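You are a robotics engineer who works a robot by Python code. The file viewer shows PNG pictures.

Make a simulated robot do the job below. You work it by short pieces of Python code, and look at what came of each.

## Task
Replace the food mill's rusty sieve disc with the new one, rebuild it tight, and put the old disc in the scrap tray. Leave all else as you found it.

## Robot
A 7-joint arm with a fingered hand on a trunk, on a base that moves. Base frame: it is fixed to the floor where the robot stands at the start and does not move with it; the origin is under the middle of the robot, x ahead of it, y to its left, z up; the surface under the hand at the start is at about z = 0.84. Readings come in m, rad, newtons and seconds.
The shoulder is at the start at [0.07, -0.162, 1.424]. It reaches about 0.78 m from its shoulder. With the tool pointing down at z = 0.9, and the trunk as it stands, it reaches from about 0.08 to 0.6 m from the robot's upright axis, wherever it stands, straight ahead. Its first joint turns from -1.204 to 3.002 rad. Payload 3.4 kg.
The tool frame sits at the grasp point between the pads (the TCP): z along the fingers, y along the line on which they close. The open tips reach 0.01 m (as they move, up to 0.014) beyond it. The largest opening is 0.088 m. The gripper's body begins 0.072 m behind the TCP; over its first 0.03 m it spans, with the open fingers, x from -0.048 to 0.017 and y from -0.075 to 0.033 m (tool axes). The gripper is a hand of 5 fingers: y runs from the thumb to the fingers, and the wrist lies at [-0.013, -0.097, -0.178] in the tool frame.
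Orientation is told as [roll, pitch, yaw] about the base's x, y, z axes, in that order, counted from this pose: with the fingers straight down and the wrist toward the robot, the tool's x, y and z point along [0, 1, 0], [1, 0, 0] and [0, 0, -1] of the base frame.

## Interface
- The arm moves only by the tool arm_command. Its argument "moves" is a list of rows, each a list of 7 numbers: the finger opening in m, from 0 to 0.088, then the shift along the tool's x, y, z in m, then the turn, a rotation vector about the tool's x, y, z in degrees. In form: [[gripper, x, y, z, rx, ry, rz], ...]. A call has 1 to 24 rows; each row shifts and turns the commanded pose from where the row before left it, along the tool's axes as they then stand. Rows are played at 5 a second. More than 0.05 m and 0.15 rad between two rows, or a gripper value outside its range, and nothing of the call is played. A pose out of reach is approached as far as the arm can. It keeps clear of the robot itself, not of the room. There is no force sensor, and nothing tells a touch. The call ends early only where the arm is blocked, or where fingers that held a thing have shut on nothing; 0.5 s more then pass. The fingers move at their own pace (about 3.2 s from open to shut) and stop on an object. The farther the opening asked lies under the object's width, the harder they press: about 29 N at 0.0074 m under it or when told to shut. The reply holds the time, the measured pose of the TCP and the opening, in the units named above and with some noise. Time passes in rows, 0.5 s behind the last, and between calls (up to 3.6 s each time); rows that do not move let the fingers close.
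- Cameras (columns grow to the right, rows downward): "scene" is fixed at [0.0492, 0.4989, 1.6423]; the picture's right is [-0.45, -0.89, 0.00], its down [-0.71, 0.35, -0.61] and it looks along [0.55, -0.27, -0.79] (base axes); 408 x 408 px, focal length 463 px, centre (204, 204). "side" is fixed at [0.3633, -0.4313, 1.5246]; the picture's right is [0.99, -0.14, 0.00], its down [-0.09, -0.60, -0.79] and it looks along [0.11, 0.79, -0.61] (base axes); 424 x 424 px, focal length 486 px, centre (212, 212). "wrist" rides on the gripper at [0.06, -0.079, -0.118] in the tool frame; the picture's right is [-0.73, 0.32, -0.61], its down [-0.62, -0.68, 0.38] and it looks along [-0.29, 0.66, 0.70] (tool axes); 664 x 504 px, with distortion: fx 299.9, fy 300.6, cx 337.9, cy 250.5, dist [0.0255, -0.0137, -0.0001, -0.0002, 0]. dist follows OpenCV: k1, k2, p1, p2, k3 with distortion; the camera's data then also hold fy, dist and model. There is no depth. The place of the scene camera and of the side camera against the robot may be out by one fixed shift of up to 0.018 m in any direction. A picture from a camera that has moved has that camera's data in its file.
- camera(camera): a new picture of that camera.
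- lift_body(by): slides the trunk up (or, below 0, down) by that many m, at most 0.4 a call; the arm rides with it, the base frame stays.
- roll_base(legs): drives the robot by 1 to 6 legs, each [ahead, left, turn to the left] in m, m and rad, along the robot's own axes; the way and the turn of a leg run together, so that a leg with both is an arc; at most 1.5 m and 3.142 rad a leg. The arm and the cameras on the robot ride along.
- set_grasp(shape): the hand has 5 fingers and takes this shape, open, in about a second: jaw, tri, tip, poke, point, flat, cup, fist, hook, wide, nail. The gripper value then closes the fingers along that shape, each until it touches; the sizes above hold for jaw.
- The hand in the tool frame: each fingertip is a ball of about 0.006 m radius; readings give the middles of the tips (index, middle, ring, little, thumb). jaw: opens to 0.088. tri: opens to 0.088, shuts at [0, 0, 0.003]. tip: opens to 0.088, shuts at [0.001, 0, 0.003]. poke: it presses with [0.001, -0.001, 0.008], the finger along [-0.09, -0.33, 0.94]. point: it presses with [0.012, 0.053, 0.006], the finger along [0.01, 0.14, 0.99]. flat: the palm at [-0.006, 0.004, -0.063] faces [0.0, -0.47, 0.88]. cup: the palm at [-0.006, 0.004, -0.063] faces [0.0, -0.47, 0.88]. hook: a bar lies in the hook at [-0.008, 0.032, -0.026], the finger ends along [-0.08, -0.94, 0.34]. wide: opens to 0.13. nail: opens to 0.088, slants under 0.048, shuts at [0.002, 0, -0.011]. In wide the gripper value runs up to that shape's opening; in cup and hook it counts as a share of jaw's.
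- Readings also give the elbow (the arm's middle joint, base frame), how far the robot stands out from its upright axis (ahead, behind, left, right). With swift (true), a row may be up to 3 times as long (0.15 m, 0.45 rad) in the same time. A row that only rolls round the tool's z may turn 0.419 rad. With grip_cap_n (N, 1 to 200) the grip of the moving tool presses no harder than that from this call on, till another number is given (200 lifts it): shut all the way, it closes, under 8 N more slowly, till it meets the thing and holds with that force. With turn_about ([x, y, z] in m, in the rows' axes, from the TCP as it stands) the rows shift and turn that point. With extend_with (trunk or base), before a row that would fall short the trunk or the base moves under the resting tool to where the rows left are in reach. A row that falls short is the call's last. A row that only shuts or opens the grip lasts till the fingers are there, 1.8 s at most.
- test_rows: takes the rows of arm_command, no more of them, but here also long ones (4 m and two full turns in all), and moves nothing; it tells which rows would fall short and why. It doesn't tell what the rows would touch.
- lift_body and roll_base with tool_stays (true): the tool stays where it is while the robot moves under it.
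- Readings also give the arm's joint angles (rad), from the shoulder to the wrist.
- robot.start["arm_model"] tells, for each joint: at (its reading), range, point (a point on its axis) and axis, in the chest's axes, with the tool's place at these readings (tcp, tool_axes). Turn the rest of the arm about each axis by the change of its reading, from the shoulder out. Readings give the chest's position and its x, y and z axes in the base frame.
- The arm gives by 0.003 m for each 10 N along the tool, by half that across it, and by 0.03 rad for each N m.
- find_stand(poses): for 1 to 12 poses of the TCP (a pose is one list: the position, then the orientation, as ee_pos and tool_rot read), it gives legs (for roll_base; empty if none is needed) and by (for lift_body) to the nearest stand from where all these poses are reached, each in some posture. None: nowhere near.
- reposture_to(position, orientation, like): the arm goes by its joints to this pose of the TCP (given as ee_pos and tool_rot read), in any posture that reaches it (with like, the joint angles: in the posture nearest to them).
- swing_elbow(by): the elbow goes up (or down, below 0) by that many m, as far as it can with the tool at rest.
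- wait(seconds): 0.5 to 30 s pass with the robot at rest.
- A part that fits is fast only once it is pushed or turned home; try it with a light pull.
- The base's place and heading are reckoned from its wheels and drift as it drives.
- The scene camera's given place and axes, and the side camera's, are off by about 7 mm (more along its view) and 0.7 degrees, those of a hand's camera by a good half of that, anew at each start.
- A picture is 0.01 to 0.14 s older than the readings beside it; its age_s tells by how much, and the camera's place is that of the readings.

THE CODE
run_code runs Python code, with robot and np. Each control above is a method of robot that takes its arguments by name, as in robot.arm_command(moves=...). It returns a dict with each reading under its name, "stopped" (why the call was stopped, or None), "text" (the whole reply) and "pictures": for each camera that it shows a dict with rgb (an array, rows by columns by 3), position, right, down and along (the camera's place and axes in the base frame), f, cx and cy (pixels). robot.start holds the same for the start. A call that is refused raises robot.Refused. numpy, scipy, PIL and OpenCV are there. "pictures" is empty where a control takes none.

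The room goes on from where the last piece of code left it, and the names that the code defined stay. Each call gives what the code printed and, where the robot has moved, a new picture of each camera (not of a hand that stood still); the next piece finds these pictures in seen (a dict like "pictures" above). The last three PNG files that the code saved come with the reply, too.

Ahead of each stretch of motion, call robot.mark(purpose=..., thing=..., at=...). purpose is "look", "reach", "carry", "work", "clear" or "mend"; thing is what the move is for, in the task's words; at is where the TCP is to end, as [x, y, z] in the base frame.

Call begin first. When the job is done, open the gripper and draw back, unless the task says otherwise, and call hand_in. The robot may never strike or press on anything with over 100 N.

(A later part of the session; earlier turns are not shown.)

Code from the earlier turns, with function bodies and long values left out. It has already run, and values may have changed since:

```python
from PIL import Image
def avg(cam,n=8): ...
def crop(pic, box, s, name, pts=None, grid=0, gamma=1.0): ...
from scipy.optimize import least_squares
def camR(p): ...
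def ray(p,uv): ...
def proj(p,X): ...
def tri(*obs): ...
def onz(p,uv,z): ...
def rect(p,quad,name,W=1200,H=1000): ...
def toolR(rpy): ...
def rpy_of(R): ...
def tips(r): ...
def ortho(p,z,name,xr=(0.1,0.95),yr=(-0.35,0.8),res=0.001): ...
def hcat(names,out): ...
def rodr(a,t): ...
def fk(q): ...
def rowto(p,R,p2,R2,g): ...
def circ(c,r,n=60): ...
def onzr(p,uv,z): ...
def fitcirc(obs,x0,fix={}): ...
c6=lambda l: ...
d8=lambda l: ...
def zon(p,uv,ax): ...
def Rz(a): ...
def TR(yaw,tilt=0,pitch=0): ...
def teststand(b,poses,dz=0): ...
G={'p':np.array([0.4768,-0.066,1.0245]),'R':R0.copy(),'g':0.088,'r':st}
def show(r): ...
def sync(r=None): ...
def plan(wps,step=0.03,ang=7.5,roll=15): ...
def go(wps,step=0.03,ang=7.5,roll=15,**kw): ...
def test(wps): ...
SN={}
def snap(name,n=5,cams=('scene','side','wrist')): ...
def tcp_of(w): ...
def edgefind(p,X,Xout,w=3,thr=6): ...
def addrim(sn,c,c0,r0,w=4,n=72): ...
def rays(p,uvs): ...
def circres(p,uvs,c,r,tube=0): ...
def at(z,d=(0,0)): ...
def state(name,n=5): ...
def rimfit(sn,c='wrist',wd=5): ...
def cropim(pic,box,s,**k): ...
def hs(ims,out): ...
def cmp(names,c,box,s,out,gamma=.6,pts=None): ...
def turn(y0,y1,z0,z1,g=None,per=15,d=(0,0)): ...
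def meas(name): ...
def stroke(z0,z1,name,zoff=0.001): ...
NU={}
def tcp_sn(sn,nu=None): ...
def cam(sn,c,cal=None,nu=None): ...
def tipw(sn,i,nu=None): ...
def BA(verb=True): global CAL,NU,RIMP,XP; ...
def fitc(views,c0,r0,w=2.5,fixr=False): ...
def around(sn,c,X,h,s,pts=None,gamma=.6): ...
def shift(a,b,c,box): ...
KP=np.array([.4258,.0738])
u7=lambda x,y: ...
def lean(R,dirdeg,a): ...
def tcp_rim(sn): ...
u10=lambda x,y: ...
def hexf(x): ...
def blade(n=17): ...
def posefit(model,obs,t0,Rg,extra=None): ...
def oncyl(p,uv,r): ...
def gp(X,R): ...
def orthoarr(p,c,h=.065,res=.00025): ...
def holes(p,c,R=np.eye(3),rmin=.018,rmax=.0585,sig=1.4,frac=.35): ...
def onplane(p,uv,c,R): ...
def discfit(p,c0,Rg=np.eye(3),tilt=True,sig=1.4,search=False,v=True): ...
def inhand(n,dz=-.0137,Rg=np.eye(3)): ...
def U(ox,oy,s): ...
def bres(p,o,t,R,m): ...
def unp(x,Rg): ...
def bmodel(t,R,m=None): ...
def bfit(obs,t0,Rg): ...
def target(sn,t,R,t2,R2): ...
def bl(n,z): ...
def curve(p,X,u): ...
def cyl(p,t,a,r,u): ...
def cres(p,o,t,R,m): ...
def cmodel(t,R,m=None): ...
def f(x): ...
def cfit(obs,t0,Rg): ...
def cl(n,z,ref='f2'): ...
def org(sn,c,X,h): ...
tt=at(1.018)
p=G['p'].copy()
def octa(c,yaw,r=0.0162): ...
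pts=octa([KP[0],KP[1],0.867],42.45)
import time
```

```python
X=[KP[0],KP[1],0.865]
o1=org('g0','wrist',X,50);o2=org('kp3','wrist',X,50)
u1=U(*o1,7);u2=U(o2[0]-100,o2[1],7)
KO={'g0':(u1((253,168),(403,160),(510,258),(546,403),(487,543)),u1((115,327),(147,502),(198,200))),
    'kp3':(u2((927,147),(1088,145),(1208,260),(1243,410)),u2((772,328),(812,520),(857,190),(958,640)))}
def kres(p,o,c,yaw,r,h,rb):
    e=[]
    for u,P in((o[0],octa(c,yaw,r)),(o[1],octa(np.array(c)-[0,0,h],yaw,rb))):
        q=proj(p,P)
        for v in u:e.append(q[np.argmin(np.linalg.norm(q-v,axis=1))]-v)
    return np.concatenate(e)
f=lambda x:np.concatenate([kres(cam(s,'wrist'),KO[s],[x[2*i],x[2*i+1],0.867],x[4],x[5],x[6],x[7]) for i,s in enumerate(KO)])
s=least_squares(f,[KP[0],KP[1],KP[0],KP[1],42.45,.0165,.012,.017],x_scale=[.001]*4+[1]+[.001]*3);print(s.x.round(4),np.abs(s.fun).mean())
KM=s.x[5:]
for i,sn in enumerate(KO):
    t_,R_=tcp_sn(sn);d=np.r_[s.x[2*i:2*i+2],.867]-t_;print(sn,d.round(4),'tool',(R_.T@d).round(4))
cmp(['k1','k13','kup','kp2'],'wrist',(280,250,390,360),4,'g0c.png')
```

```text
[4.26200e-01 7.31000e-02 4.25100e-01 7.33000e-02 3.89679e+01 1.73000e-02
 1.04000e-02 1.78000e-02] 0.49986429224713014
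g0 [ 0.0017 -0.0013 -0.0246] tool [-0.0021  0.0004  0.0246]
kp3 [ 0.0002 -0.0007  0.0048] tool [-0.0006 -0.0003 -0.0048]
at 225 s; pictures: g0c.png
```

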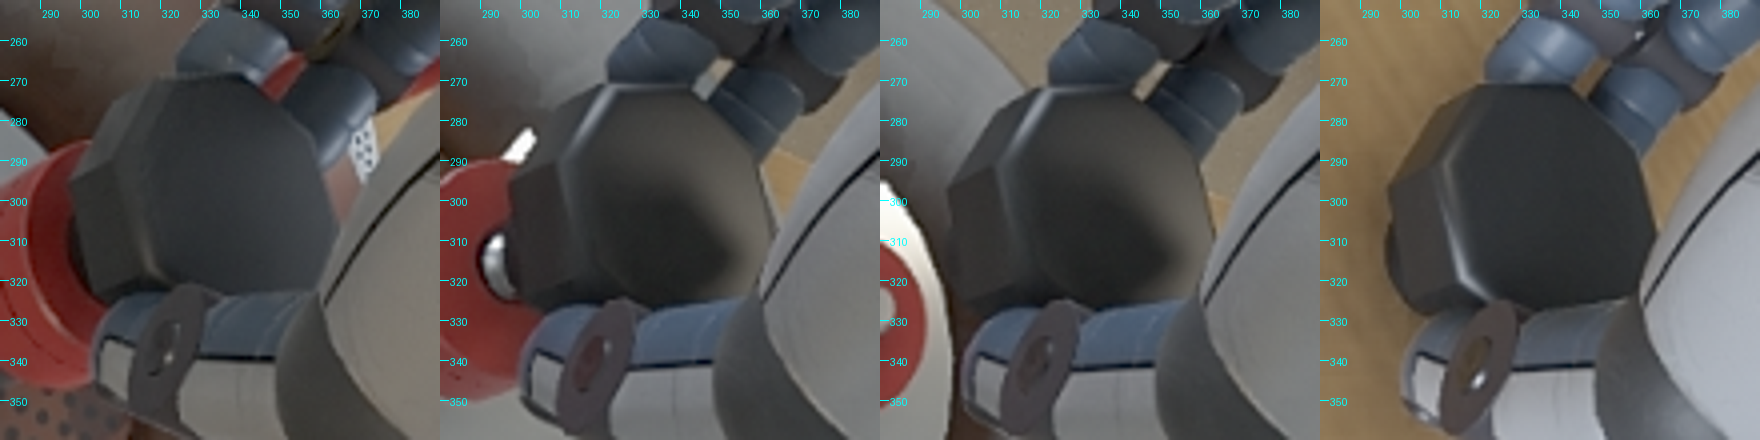

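```python
robot.mark(purpose='reach',thing='knob',at=[0.4275,0.0728,0.8638])
go([([0.4275,0.0728,0.8638],TR(39.5),None,0.009)])
state('g1')
t_,R_=tcp_sn('g1')
pts=octa([t_[0],t_[1],0.867]-0.001*R_[:,1],39,KM[0])
cmp(['g1'],'wrist',(280,240,400,360),7,'g1.png',pts=pts);time.sleep(1)
```

```text
t 226.0 pos [0.4252, 0.0724, 0.864] rpy [-0.1  0.  39.3] w 0.0497 err mm [-2.3 -0.4  0.2] deg [-0.  -0.  -0.2] stop None
g1 settled [0.4247 0.0718 0.8664] [-1.000e-02  1.400e-01  3.949e+01] err [-2.8 -1.   2.6] tips [[0.0087, 0.0317, 0.0042], [-0.0085, 0.0312, 0.0031], [-0.0215, -0.0067, -0.047], [-0.0304, -0.0068, -0.0518], [0.0005, -0.0318, 0.0026]]
at 226 s; pictures: scene, wrist, side, g1.png
```

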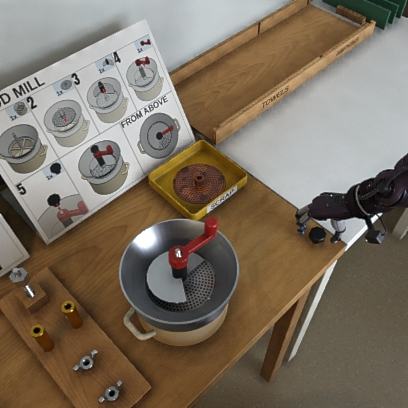

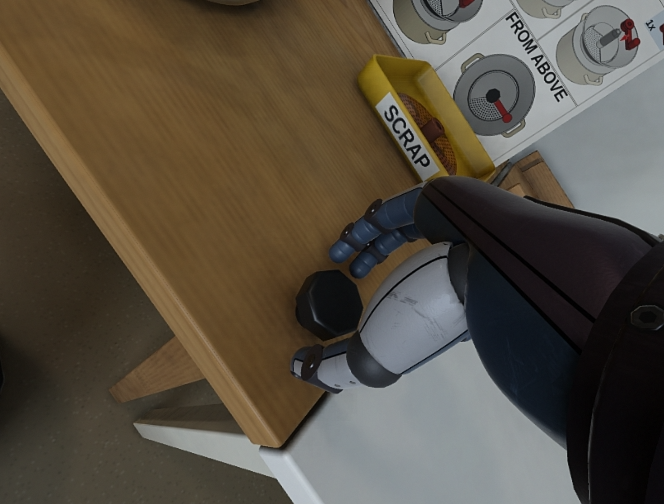

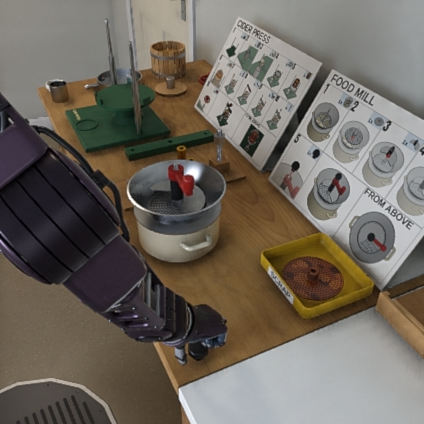

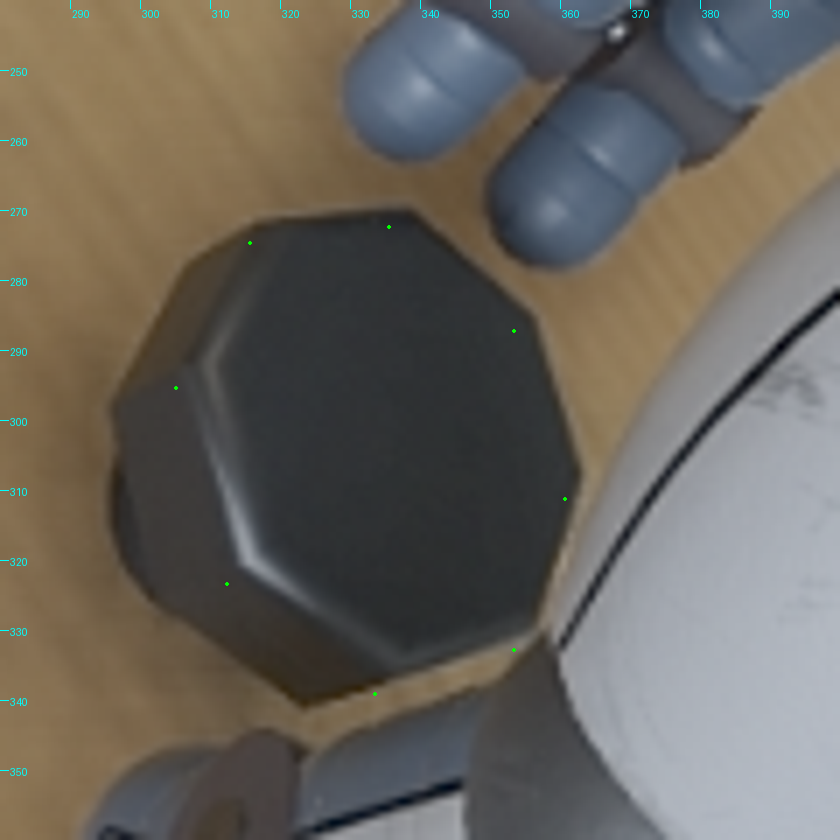

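```python
p=G['p']+[0.0003,0.0004,-0.0008]
go([(p,None,0.0),(None,None,0.0)],grip_cap_n=7)
state('g2')
cmp(['kp2','g2'],'wrist',(280,240,400,360),6,'g2.png');time.sleep(1)
```

```text
t 228.0 pos [0.4264, 0.0735, 0.8634] rpy [-0.1  0.  39.3] w 0.0274 err mm [-1.4  0.3  0.4] deg [-0.1 -0.1 -0.2] stop None
g2 settled [0.4277 0.0727 0.8643] [-0.12  0.16 39.3 ] err [-0.1 -0.5  1.3] tips [[0.0081, 0.0177, 0.0044], [-0.0063, 0.018, 0.0031], [-0.0196, -0.0059, -0.0512], [-0.0305, -0.0072, -0.0556], [0.0, -0.0223, 0.0021]]
at 228 s; pictures: scene, wrist, side, g2.png
```

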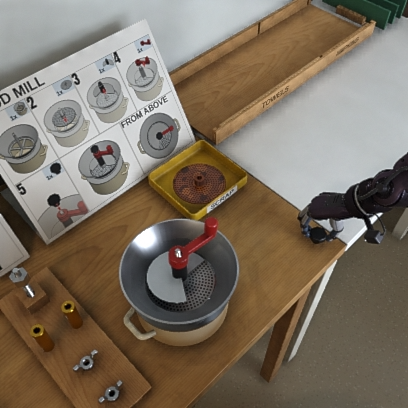

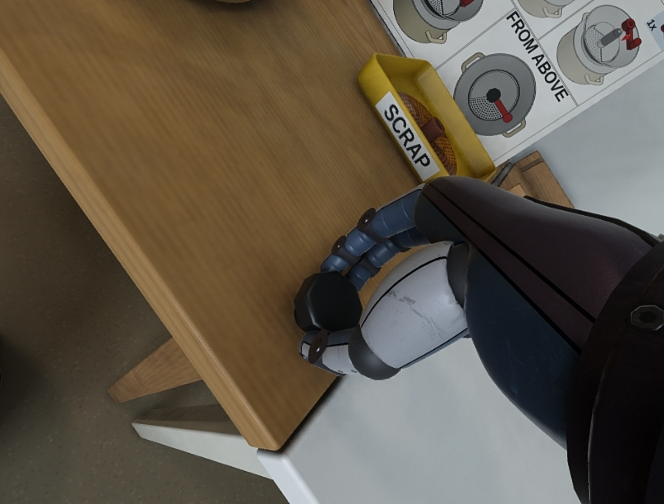

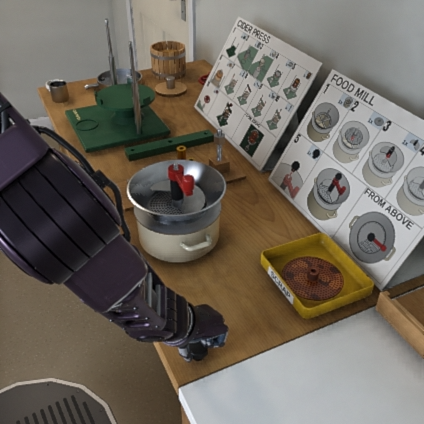

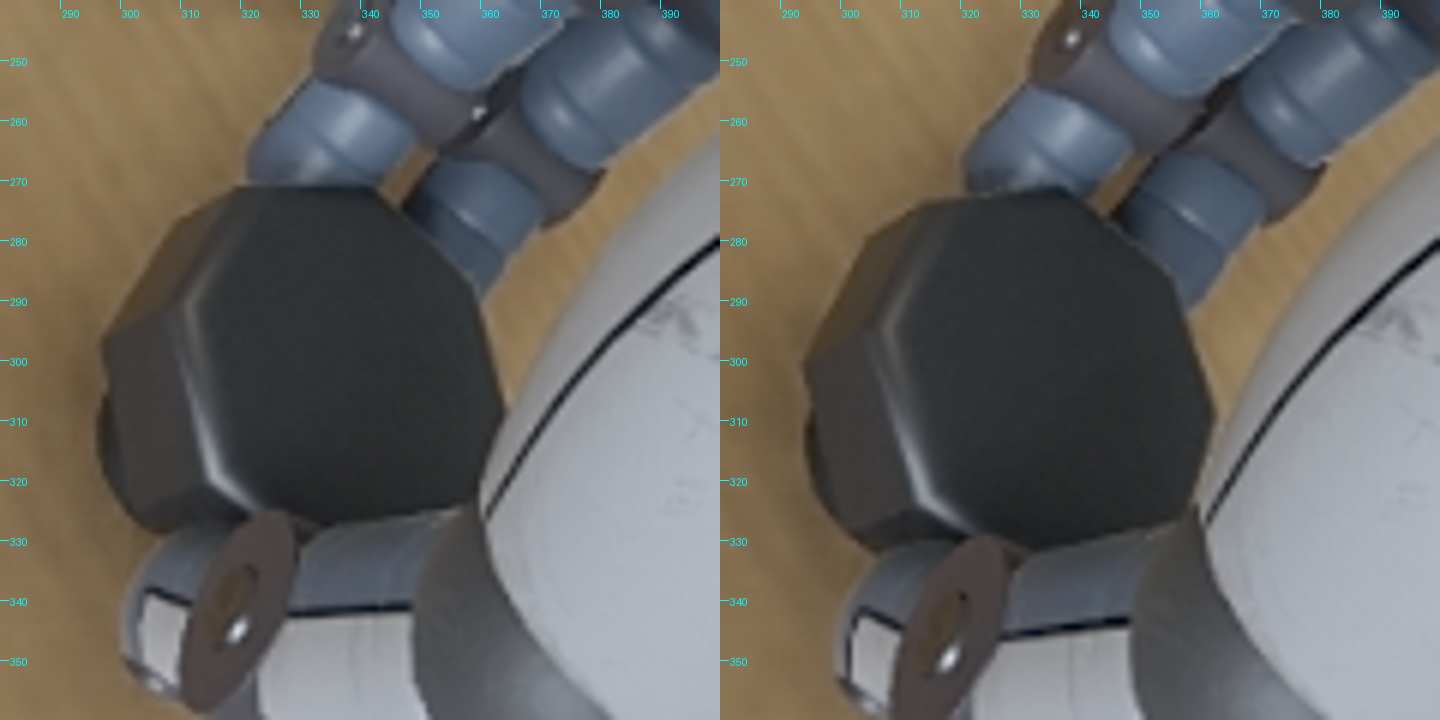

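```python
robot.mark(purpose='carry',thing='knob',at=[float(v) for v in at(1.05)])
p=G['p'].copy()
go([(None,None,0.0),(p+[0,0,0.016],None,None,0.008)],grip_cap_n=18)
state('g3')
cmp(['kp0','g2','g3'],'wrist',(280,240,400,360),5,'g3.png');time.sleep(1)
```

```text
t 229.8 pos [0.4279, 0.0733, 0.8798] rpy [-0.1  0.  39.3] w 0.0243 err mm [0.1 0.1 0.8] deg [-0.1 -0.1 -0.2] stop None
g3 settled [0.4285 0.0741 0.8813] [-0.13  0.1  39.48] err [0.7 0.9 2.3] tips [[0.0081, 0.0177, 0.0044], [-0.008, 0.0184, 0.0031], [-0.0211, -0.004, -0.0557], [-0.0312, -0.0043, -0.0585], [0.0003, -0.0217, 0.0017]]
at 230 s; pictures: scene, wrist, side, g3.png
```

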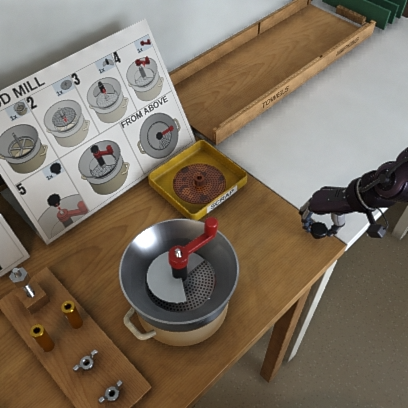

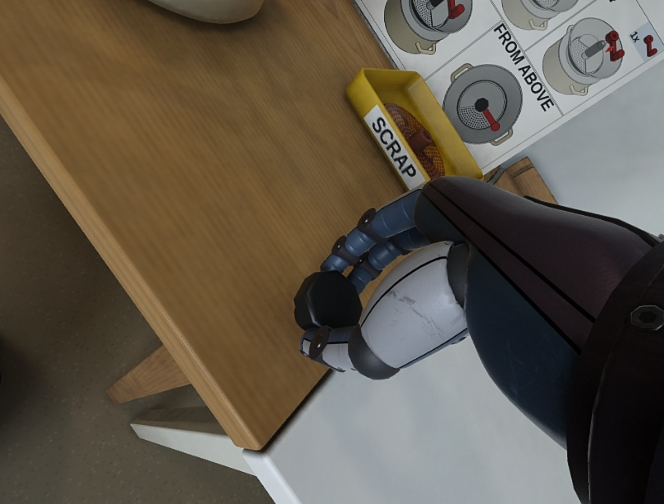

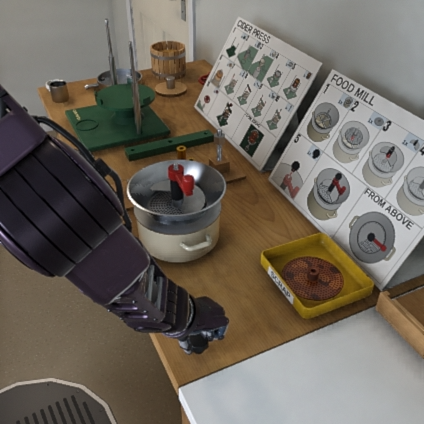

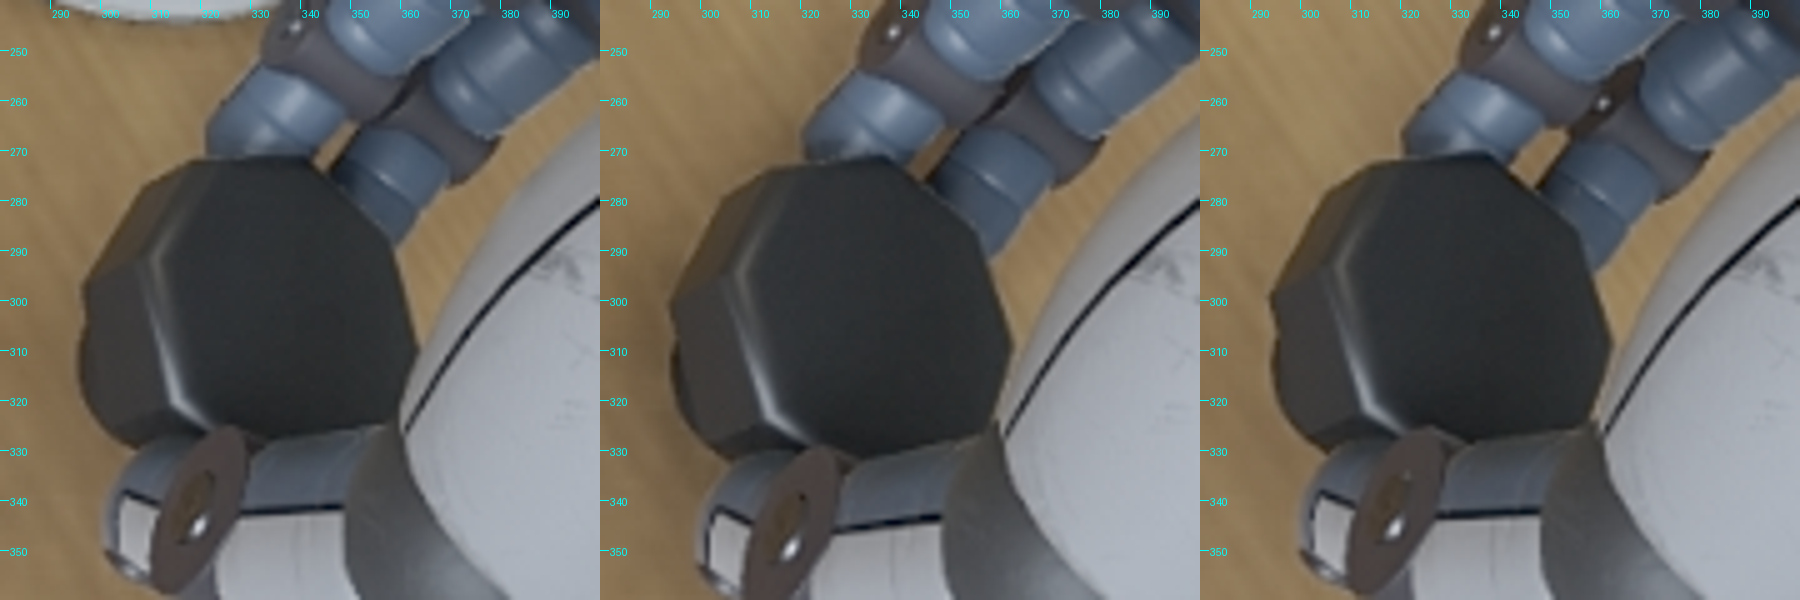

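```python
wps=[([0.427,0.085,0.93],TR(54),None,0.027),([0.426,0.13,1.01],TR(83),None,0.03),([0.424,0.22,1.08],TR(120),None,0.03),([0.419,0.345,1.085],TR(162),None,0.03),(at(1.078),TR(175),None,0.02),(at(1.064),TR(177.2),None,0.007)]
print(len(plan(wps)));r=test(wps)
print(r if not isinstance(r,dict) else r['text'])
```

```text
21
every row is in reach
None
at 230 s; pictures: scene, wrist, side
```

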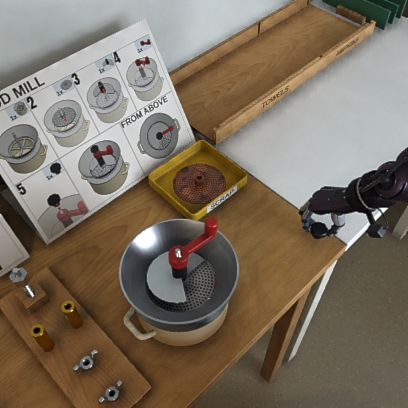

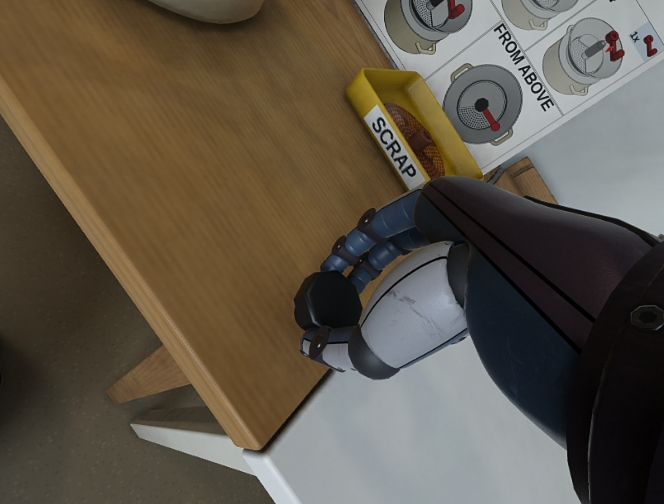

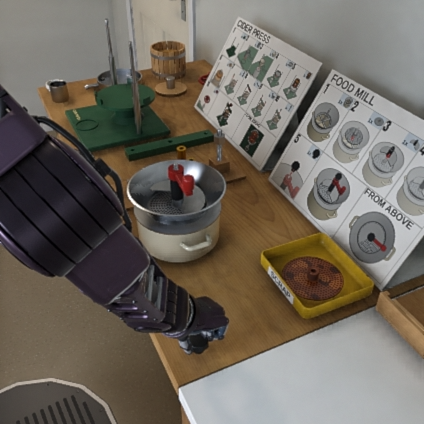

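```python
go(wps)
state('g4')
tr=tcp_rim('g4');NU['g4']=np.r_[tr-tcp_sn('g4')[0],0,0,0]
pts=np.vstack([circ(at(1.031),0.004,12),circ(at(tr[2]-0.0245),0.008,12),octa(at(tr[2]+0.0028),177.2,KM[0])])
hs([around('g4','wrist',at(1.045),70,5,pts),around('g4','side',at(1.045),25,14,pts),around('g4','scene',at(1.045),25,14,pts)],'g4.png');time.sleep(1)
```

```text
t 235.2 pos [0.4163, 0.3789, 1.0638] rpy [2.000e-01 1.000e-01 1.771e+02] w 0.0242 err mm [-0.9  0.7 -0.2] deg [-0.2 -0.1 -0.1] stop None
g4 settled [0.4167 0.3794 1.0642] [  0.27   0.26 177.11] err [-0.5  1.2  0.2] tips [[0.007, 0.0181, 0.0041], [-0.0069, 0.0182, 0.003], [-0.0211, -0.004, -0.0557], [-0.0312, -0.0043, -0.0585], [0.0001, -0.0235, 0.0027]]
rim in g4 wrist [0.4168 0.3782 0.9781] inl 52 98
tcp by rim [0.4172 0.3794 1.0649] vs cmd [-0.   1.2  0.9]
at 235 s; pictures: scene, wrist, side
```

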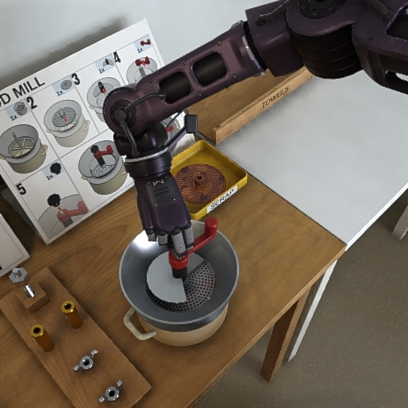

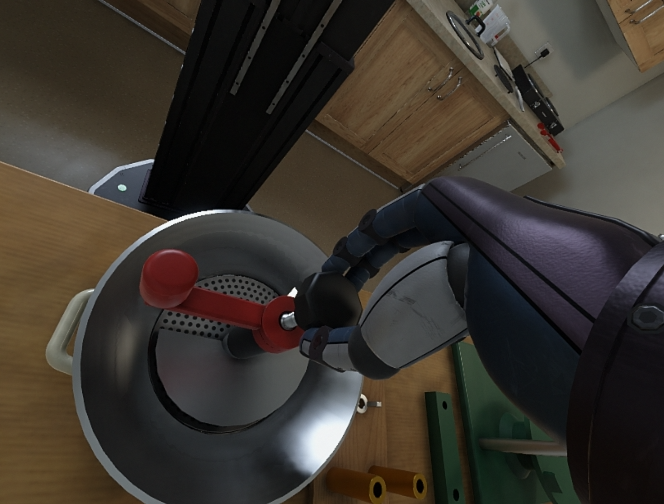

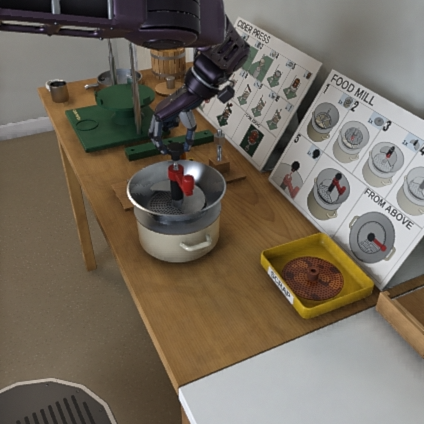

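View /workdir/runs/start0/g4.png

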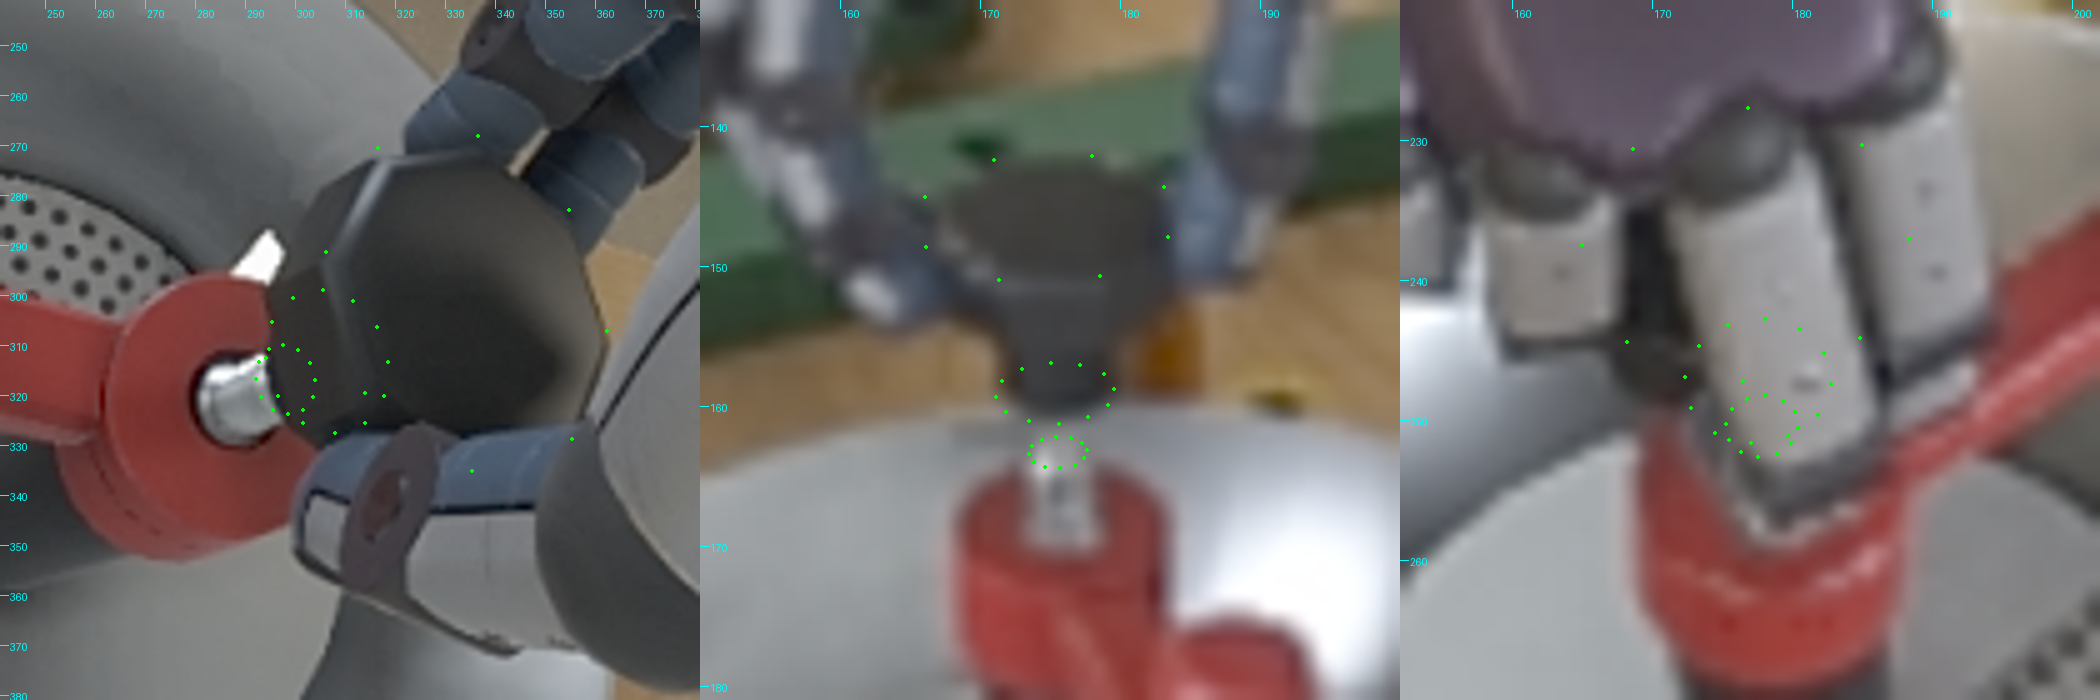

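```python
for s in ('k13','kup','k12'):
    NU.pop(s,None);tr_=tcp_rim(s);NU[s]=np.r_[tr_-tcp_sn(s)[0],0,0,0]
ax=np.array([at(z) for z in np.arange(1.018,1.1,0.0065)])
hs([around(s,'side',at(1.05),28,10,ax,gamma=.5) for s in('k13','g4','kup')],'g4a.png')
hs([cropim(SN[s]['wrist'],(255,255,375,360),5,grid=10,gamma=.45,pts=proj(cam(s,'wrist'),np.vstack([circ(at(1.031),0.004,12),circ(at(1.018),0.0158,16)]))) for s in('k13','g4','kup')],'g4b.png');time.sleep(2)
```

```text
rim in k13 wrist [0.4157 0.3774 0.977 ] inl 49 95
tcp by rim [0.4184 0.3795 1.055 ] vs cmd [ 1.2  1.3 -9. ]
rim in kup wrist [0.4173 0.3783 0.9789] inl 61 96
tcp by rim [0.4183 0.3785 1.0916] vs cmd [ 1.1  0.3 27.6]
rim in k12 wrist [0.4172 0.3786 0.9783] inl 48 94
tcp by rim [0.4183 0.3782 1.0496] vs cmd [  1.1   0.  -14.4]
at 235 s; pictures: g4a.png, g4b.png
```

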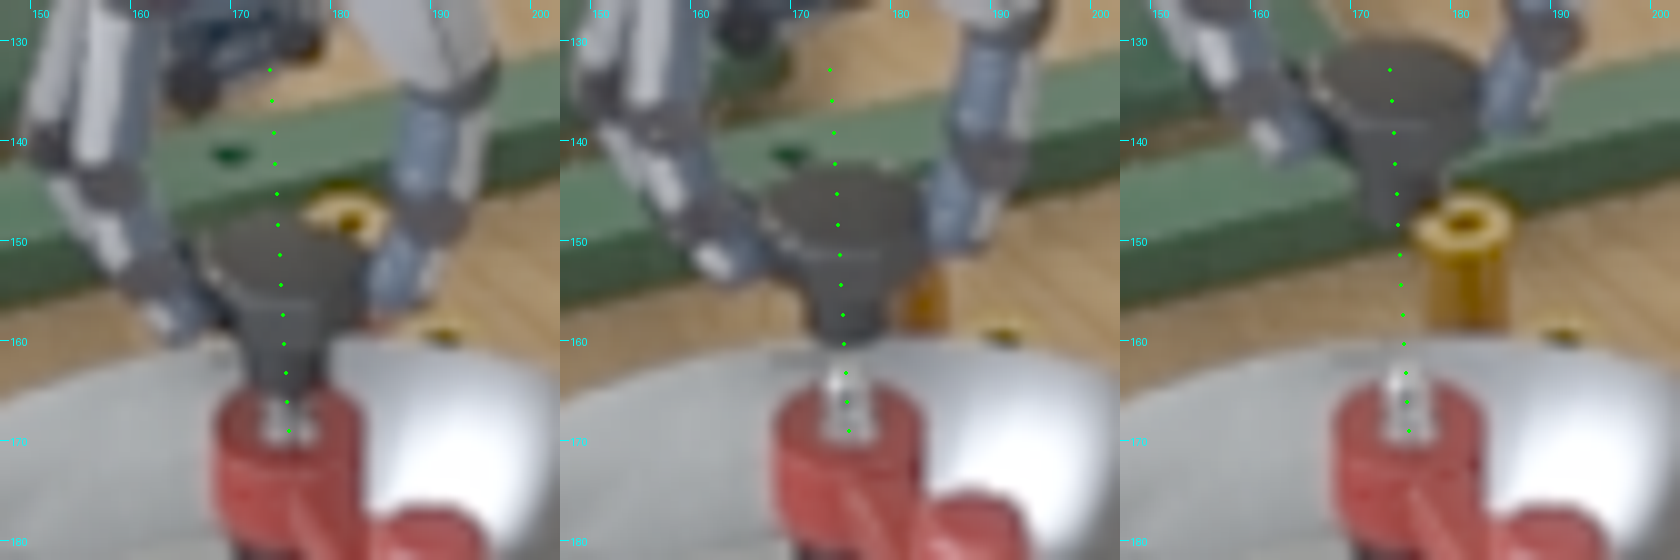

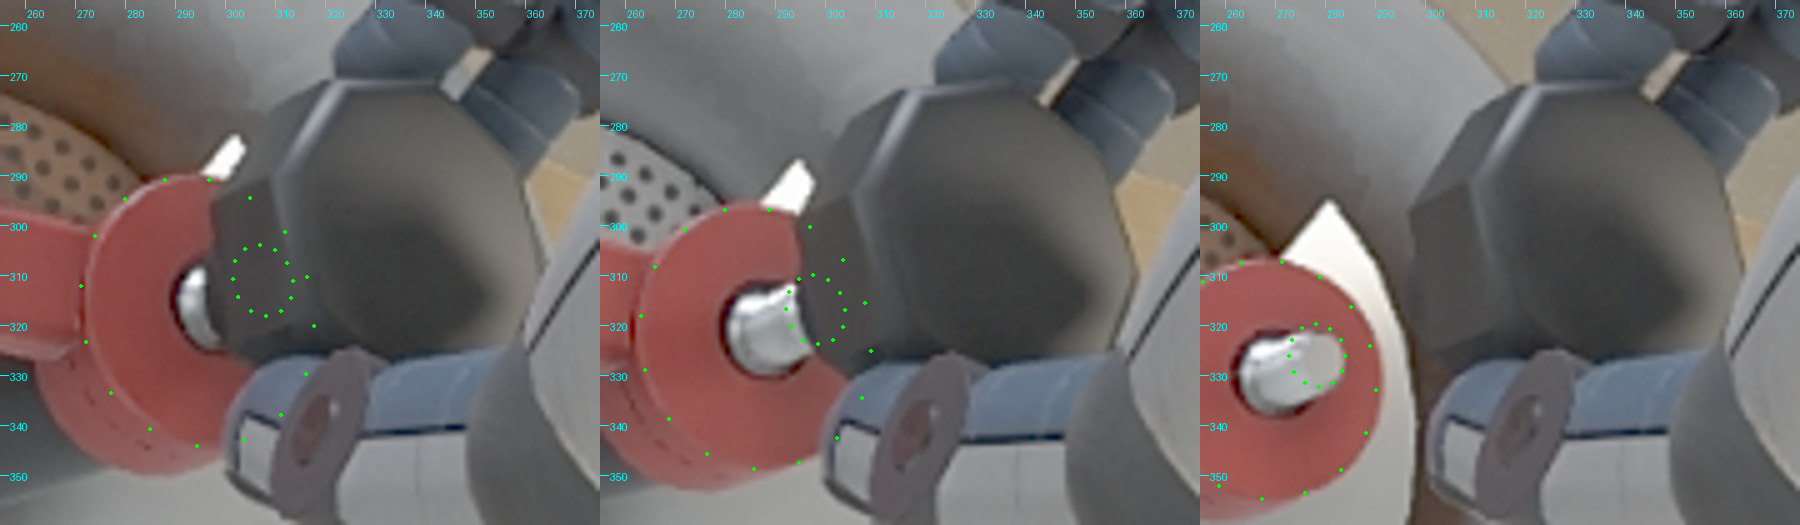

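```python
d0=(-0.0005,-0.0006)
go([(at(1.058,d0),None,None,0.003),(at(1.0485,d0),None,None,0.002)])
state('g5')
tr=tcp_rim('g5');NU['g5']=np.r_[tr-tcp_sn('g5')[0],0,0,0]
def kview(names,out):
    a=[around(s,'side',at(1.035),24,10,ax[:6],gamma=.5) for s in names]
    b=[cropim(SN[s]['wrist'],(260,245,380,365),4,grid=10,gamma=.45) for s in names]
    o=Image.new('RGB',(480*len(names),960))
    for i in range(len(names)):o.paste(a[i],(480*i,0));o.paste(b[i],(480*i,480))
    o.save(out);time.sleep(2)
kview(['k12','k13','g4','g5'],'g5.png')
```

```text
t 237.1 pos [0.4149, 0.3808, 1.0487] rpy [2.000e-01 1.000e-01 1.771e+02] w 0.0246 err mm [-1.8  3.2  0.2] deg [-0.2 -0.1 -0.1] stop None
g5 settled [0.4168 0.3803 1.0479] [2.3000e-01 1.2000e-01 1.7719e+02] err [ 0.1  2.7 -0.6] tips [[0.007, 0.0181, 0.0041], [-0.0069, 0.0182, 0.003], [-0.0211, -0.004, -0.0557], [-0.0312, -0.0043, -0.0585], [-0.0001, -0.0217, 0.0022]]
rim in g5 wrist [0.4172 0.3787 0.975 ] inl 44 91
tcp by rim [0.4168 0.3798 1.0518] vs cmd [0.1 2.2 3.3]
at 237 s; pictures: scene, wrist, side, g5.png
```

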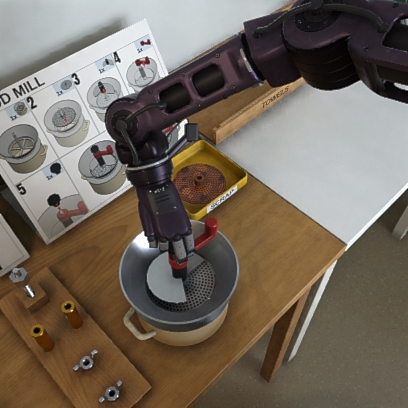

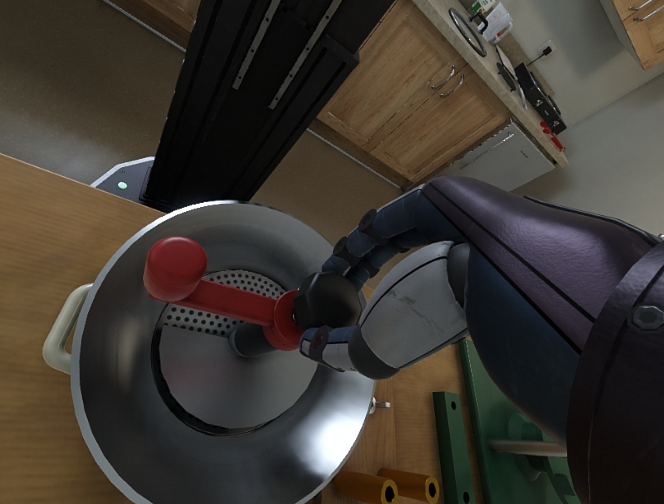

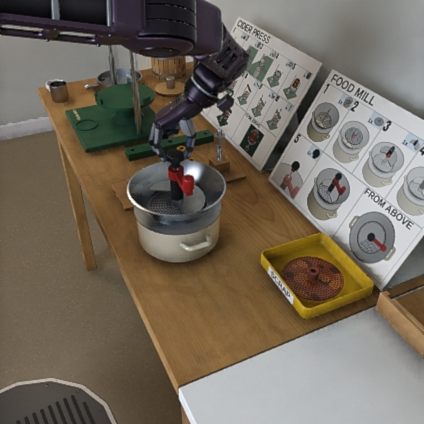

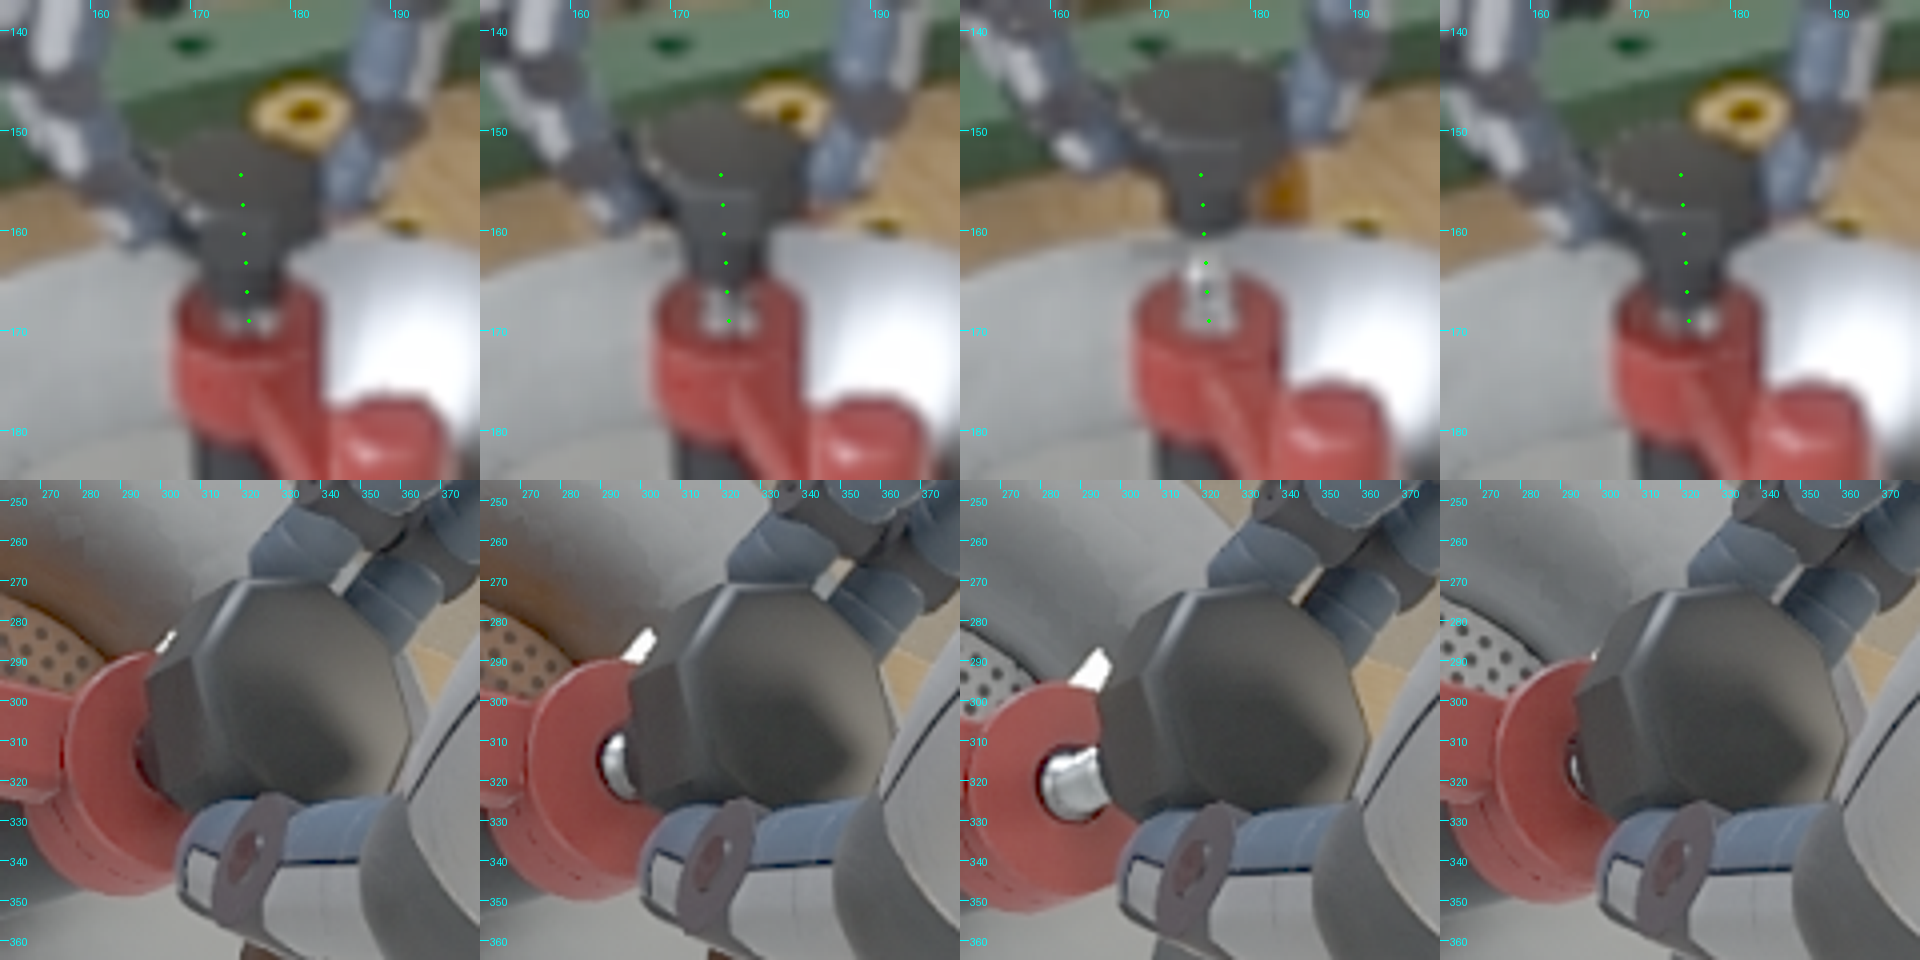

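```python
def trows(segs,off=0.0008,d=(0,0)):
    # segs: (yaw_to, z_to, grip, deg per row)
    p,R=G['p'].copy(),G['R'].copy();y=G['yaw'];z=p[2];out=[]
    for y1,z1,g,per in segs:
        n=max(1,int(np.ceil(abs(y1-y)/per-1e-6)))
        for i in range(1,n+1):
            yy=y+(y1-y)*i/n;R2=TR(yy);p2=at(z+(z1-z)*i/n,d)+off*R2[:,1]
            if y1==y and z1==z:p2=p
            out.append(([float(round(v,7)) for v in rowto(p,R,p2,R2,g)],p2,R2,yy));p,R=p2,R2
        y,z=y1,z1
    return out
def tgo(segs,off=0.0008,d=(0,0),**kw):
    pl=trows(segs,off,d)
    for i in range(0,len(pl),24):
        ch=pl[i:i+24];r=robot.arm_command(moves=[c[0] for c in ch],**kw)
        G['p'],G['R'],G['g'],G['yaw']=ch[-1][1].copy(),ch[-1][2].copy(),ch[-1][0][0],ch[-1][3];show(r)
        if r['stopped']:break
    return r
G['yaw']=177.2
robot.mark(purpose='work',thing='knob',at=[float(v) for v in at(1.043)])
tgo([(147.2,1.0475,0.0,15),(-47.8,1.0468,0.0,15)],off=0.0006,d=(0,-0.0003))
state('g6')
kview(['k12o','k12c','k13c','g6'],'g6.png')
```

```text
t 240.8 pos [0.4161, 0.3766, 1.0473] rpy [ -0.1  -0.5 -47.8] w 0.0226 err mm [-1.5 -0.9  0.5] deg [-0.4 -0.2 -0. ] stop None
g6 settled [0.4181 0.3782 1.0476] [-2.000e-02 -2.800e-01 -4.787e+01] err [0.5 0.8 0.8] tips [[0.007, 0.0181, 0.0041], [-0.0074, 0.0183, 0.0037], [-0.0211, -0.004, -0.0557], [-0.0312, -0.0043, -0.0585], [0.0012, -0.0222, 0.0025]]
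at 241 s; pictures: scene, wrist, side, g6.png
```

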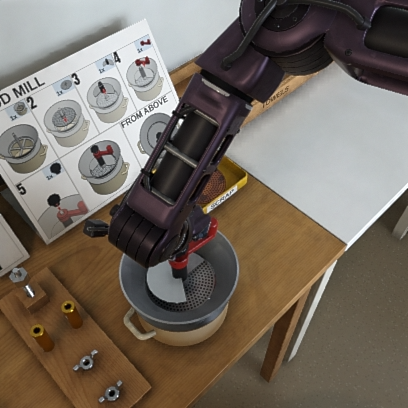

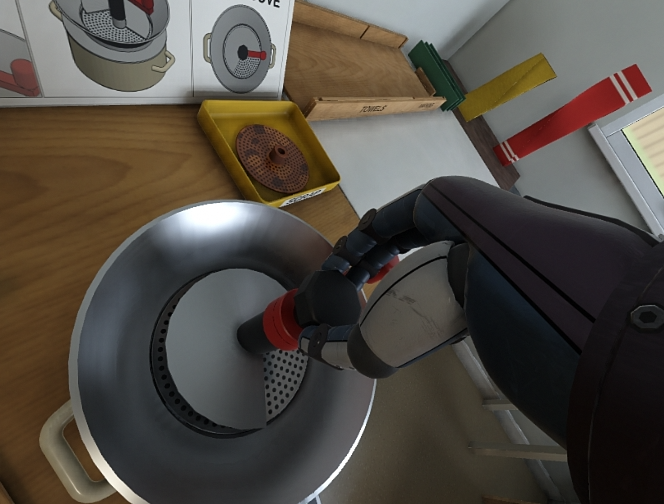

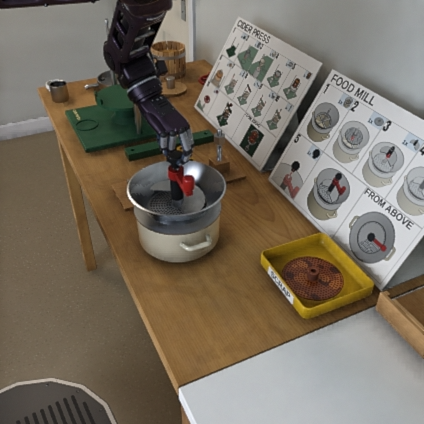

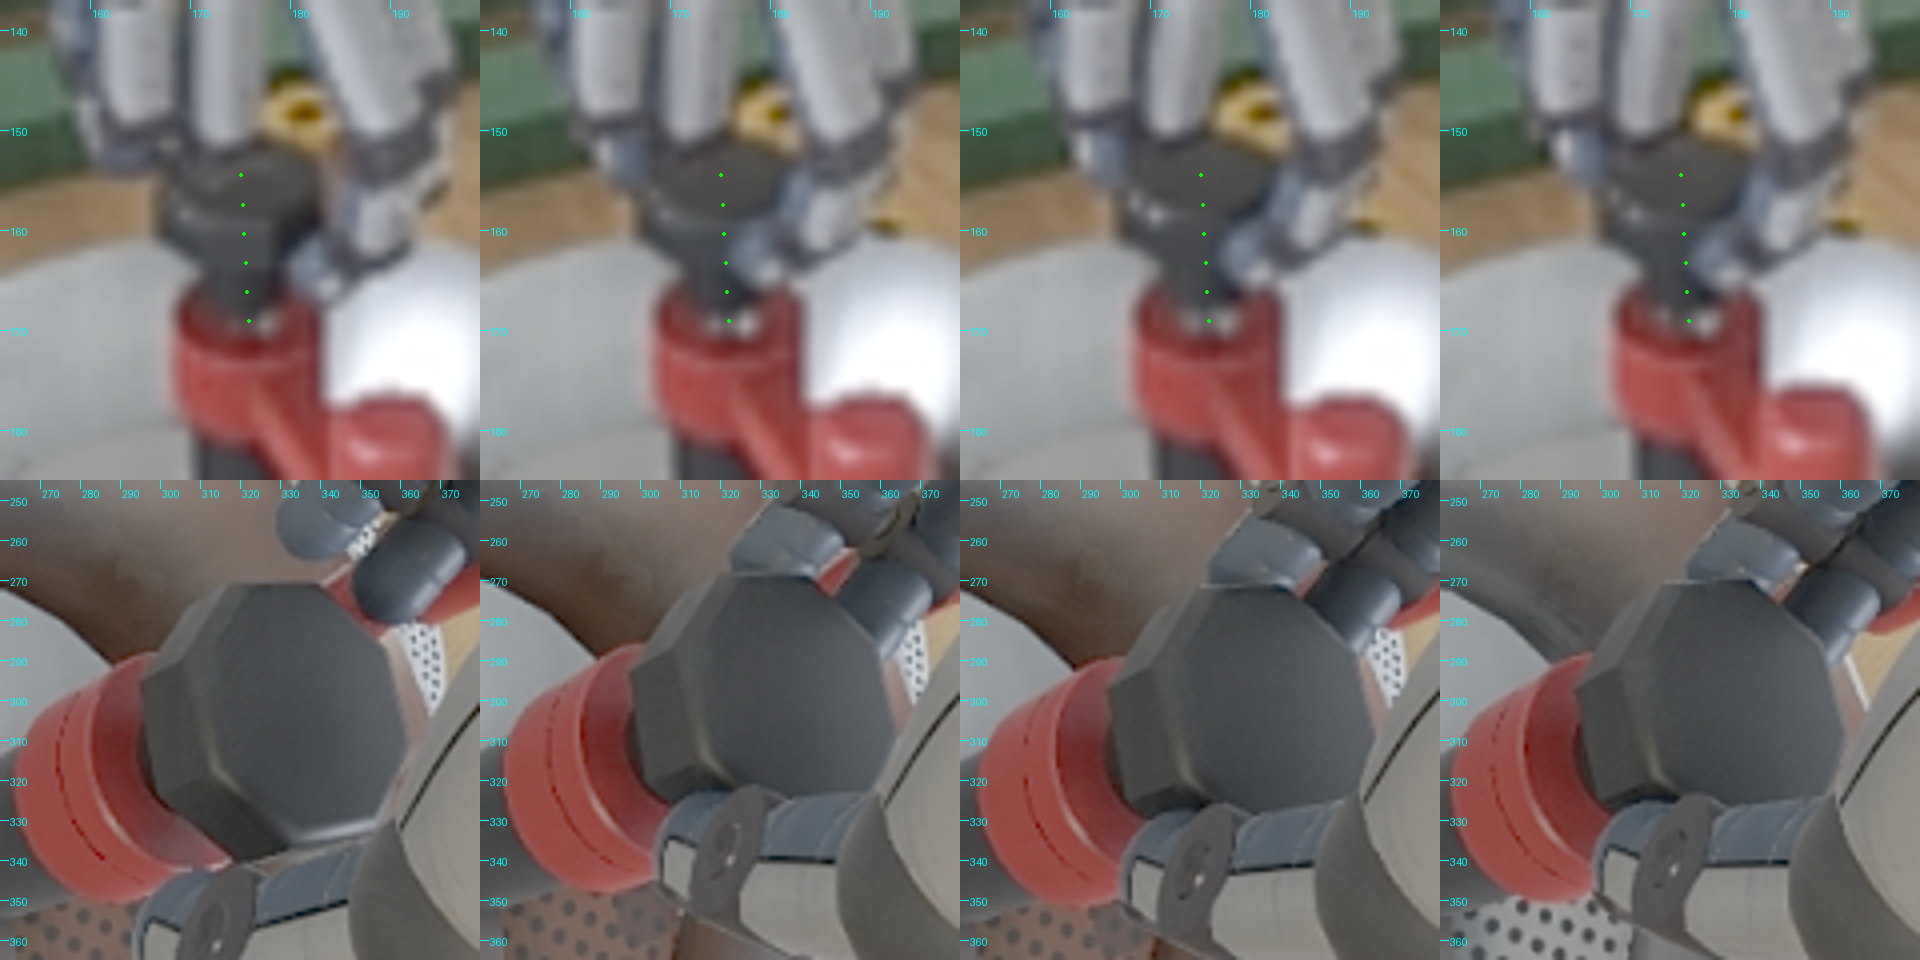

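```python
def sstroke(name,z0,z1,ya=177.2,yb=-47.8,per=18.75,d=(0,0),**kw):
    z=G['p'][2]
    tgo([(G['yaw'],z,0.046,15),(ya,z0,0.046,22.5),(ya,z0,0.0,15)],off=0.0006,d=d,**kw);state(name+'c')
    tgo([(yb,z1,0.0,per)],off=0.0006,d=d);state(name)
sstroke('s2',1.0465,1.0457)
kview(['g5','s2c','g6','s2'],'s2.png')
```

```text
t 245.9 pos [0.4156, 0.3799, 1.0475] rpy [ 0.000e+00 -1.000e-01  1.772e+02] w 0.0278 err mm [-1.   1.7  1. ] deg [0.  0.1 0. ] stop None
s2c settled [0.4177 0.38   1.0467] [-2.0000e-02 -5.0000e-02  1.7731e+02] err [1.1 1.8 0.2] tips [[0.0073, 0.019, 0.0024], [-0.0072, 0.018, 0.0028], [-0.0207, -0.0057, -0.0504], [-0.0303, -0.0061, -0.0557], [0.0, -0.0215, 0.0027]]
t 249.4 pos [0.4165, 0.3774, 1.0465] rpy [ -0.1  -0.5 -48. ] w 0.0249 err mm [-1.1 -0.4  0.8] deg [-0.4 -0.2 -0.2] stop None
s2 settled [0.4154 0.3775 1.0469] [ -0.27  -0.31 -47.9 ] err [-2.2 -0.2  1.2] tips [[0.0084, 0.0202, 0.0028], [-0.0078, 0.0187, 0.0031], [-0.0215, -0.004, -0.0545], [-0.0317, -0.0053, -0.0598], [0.0008, -0.0213, 0.0026]]
at 249 s; pictures: scene, wrist, side, s2.png
```

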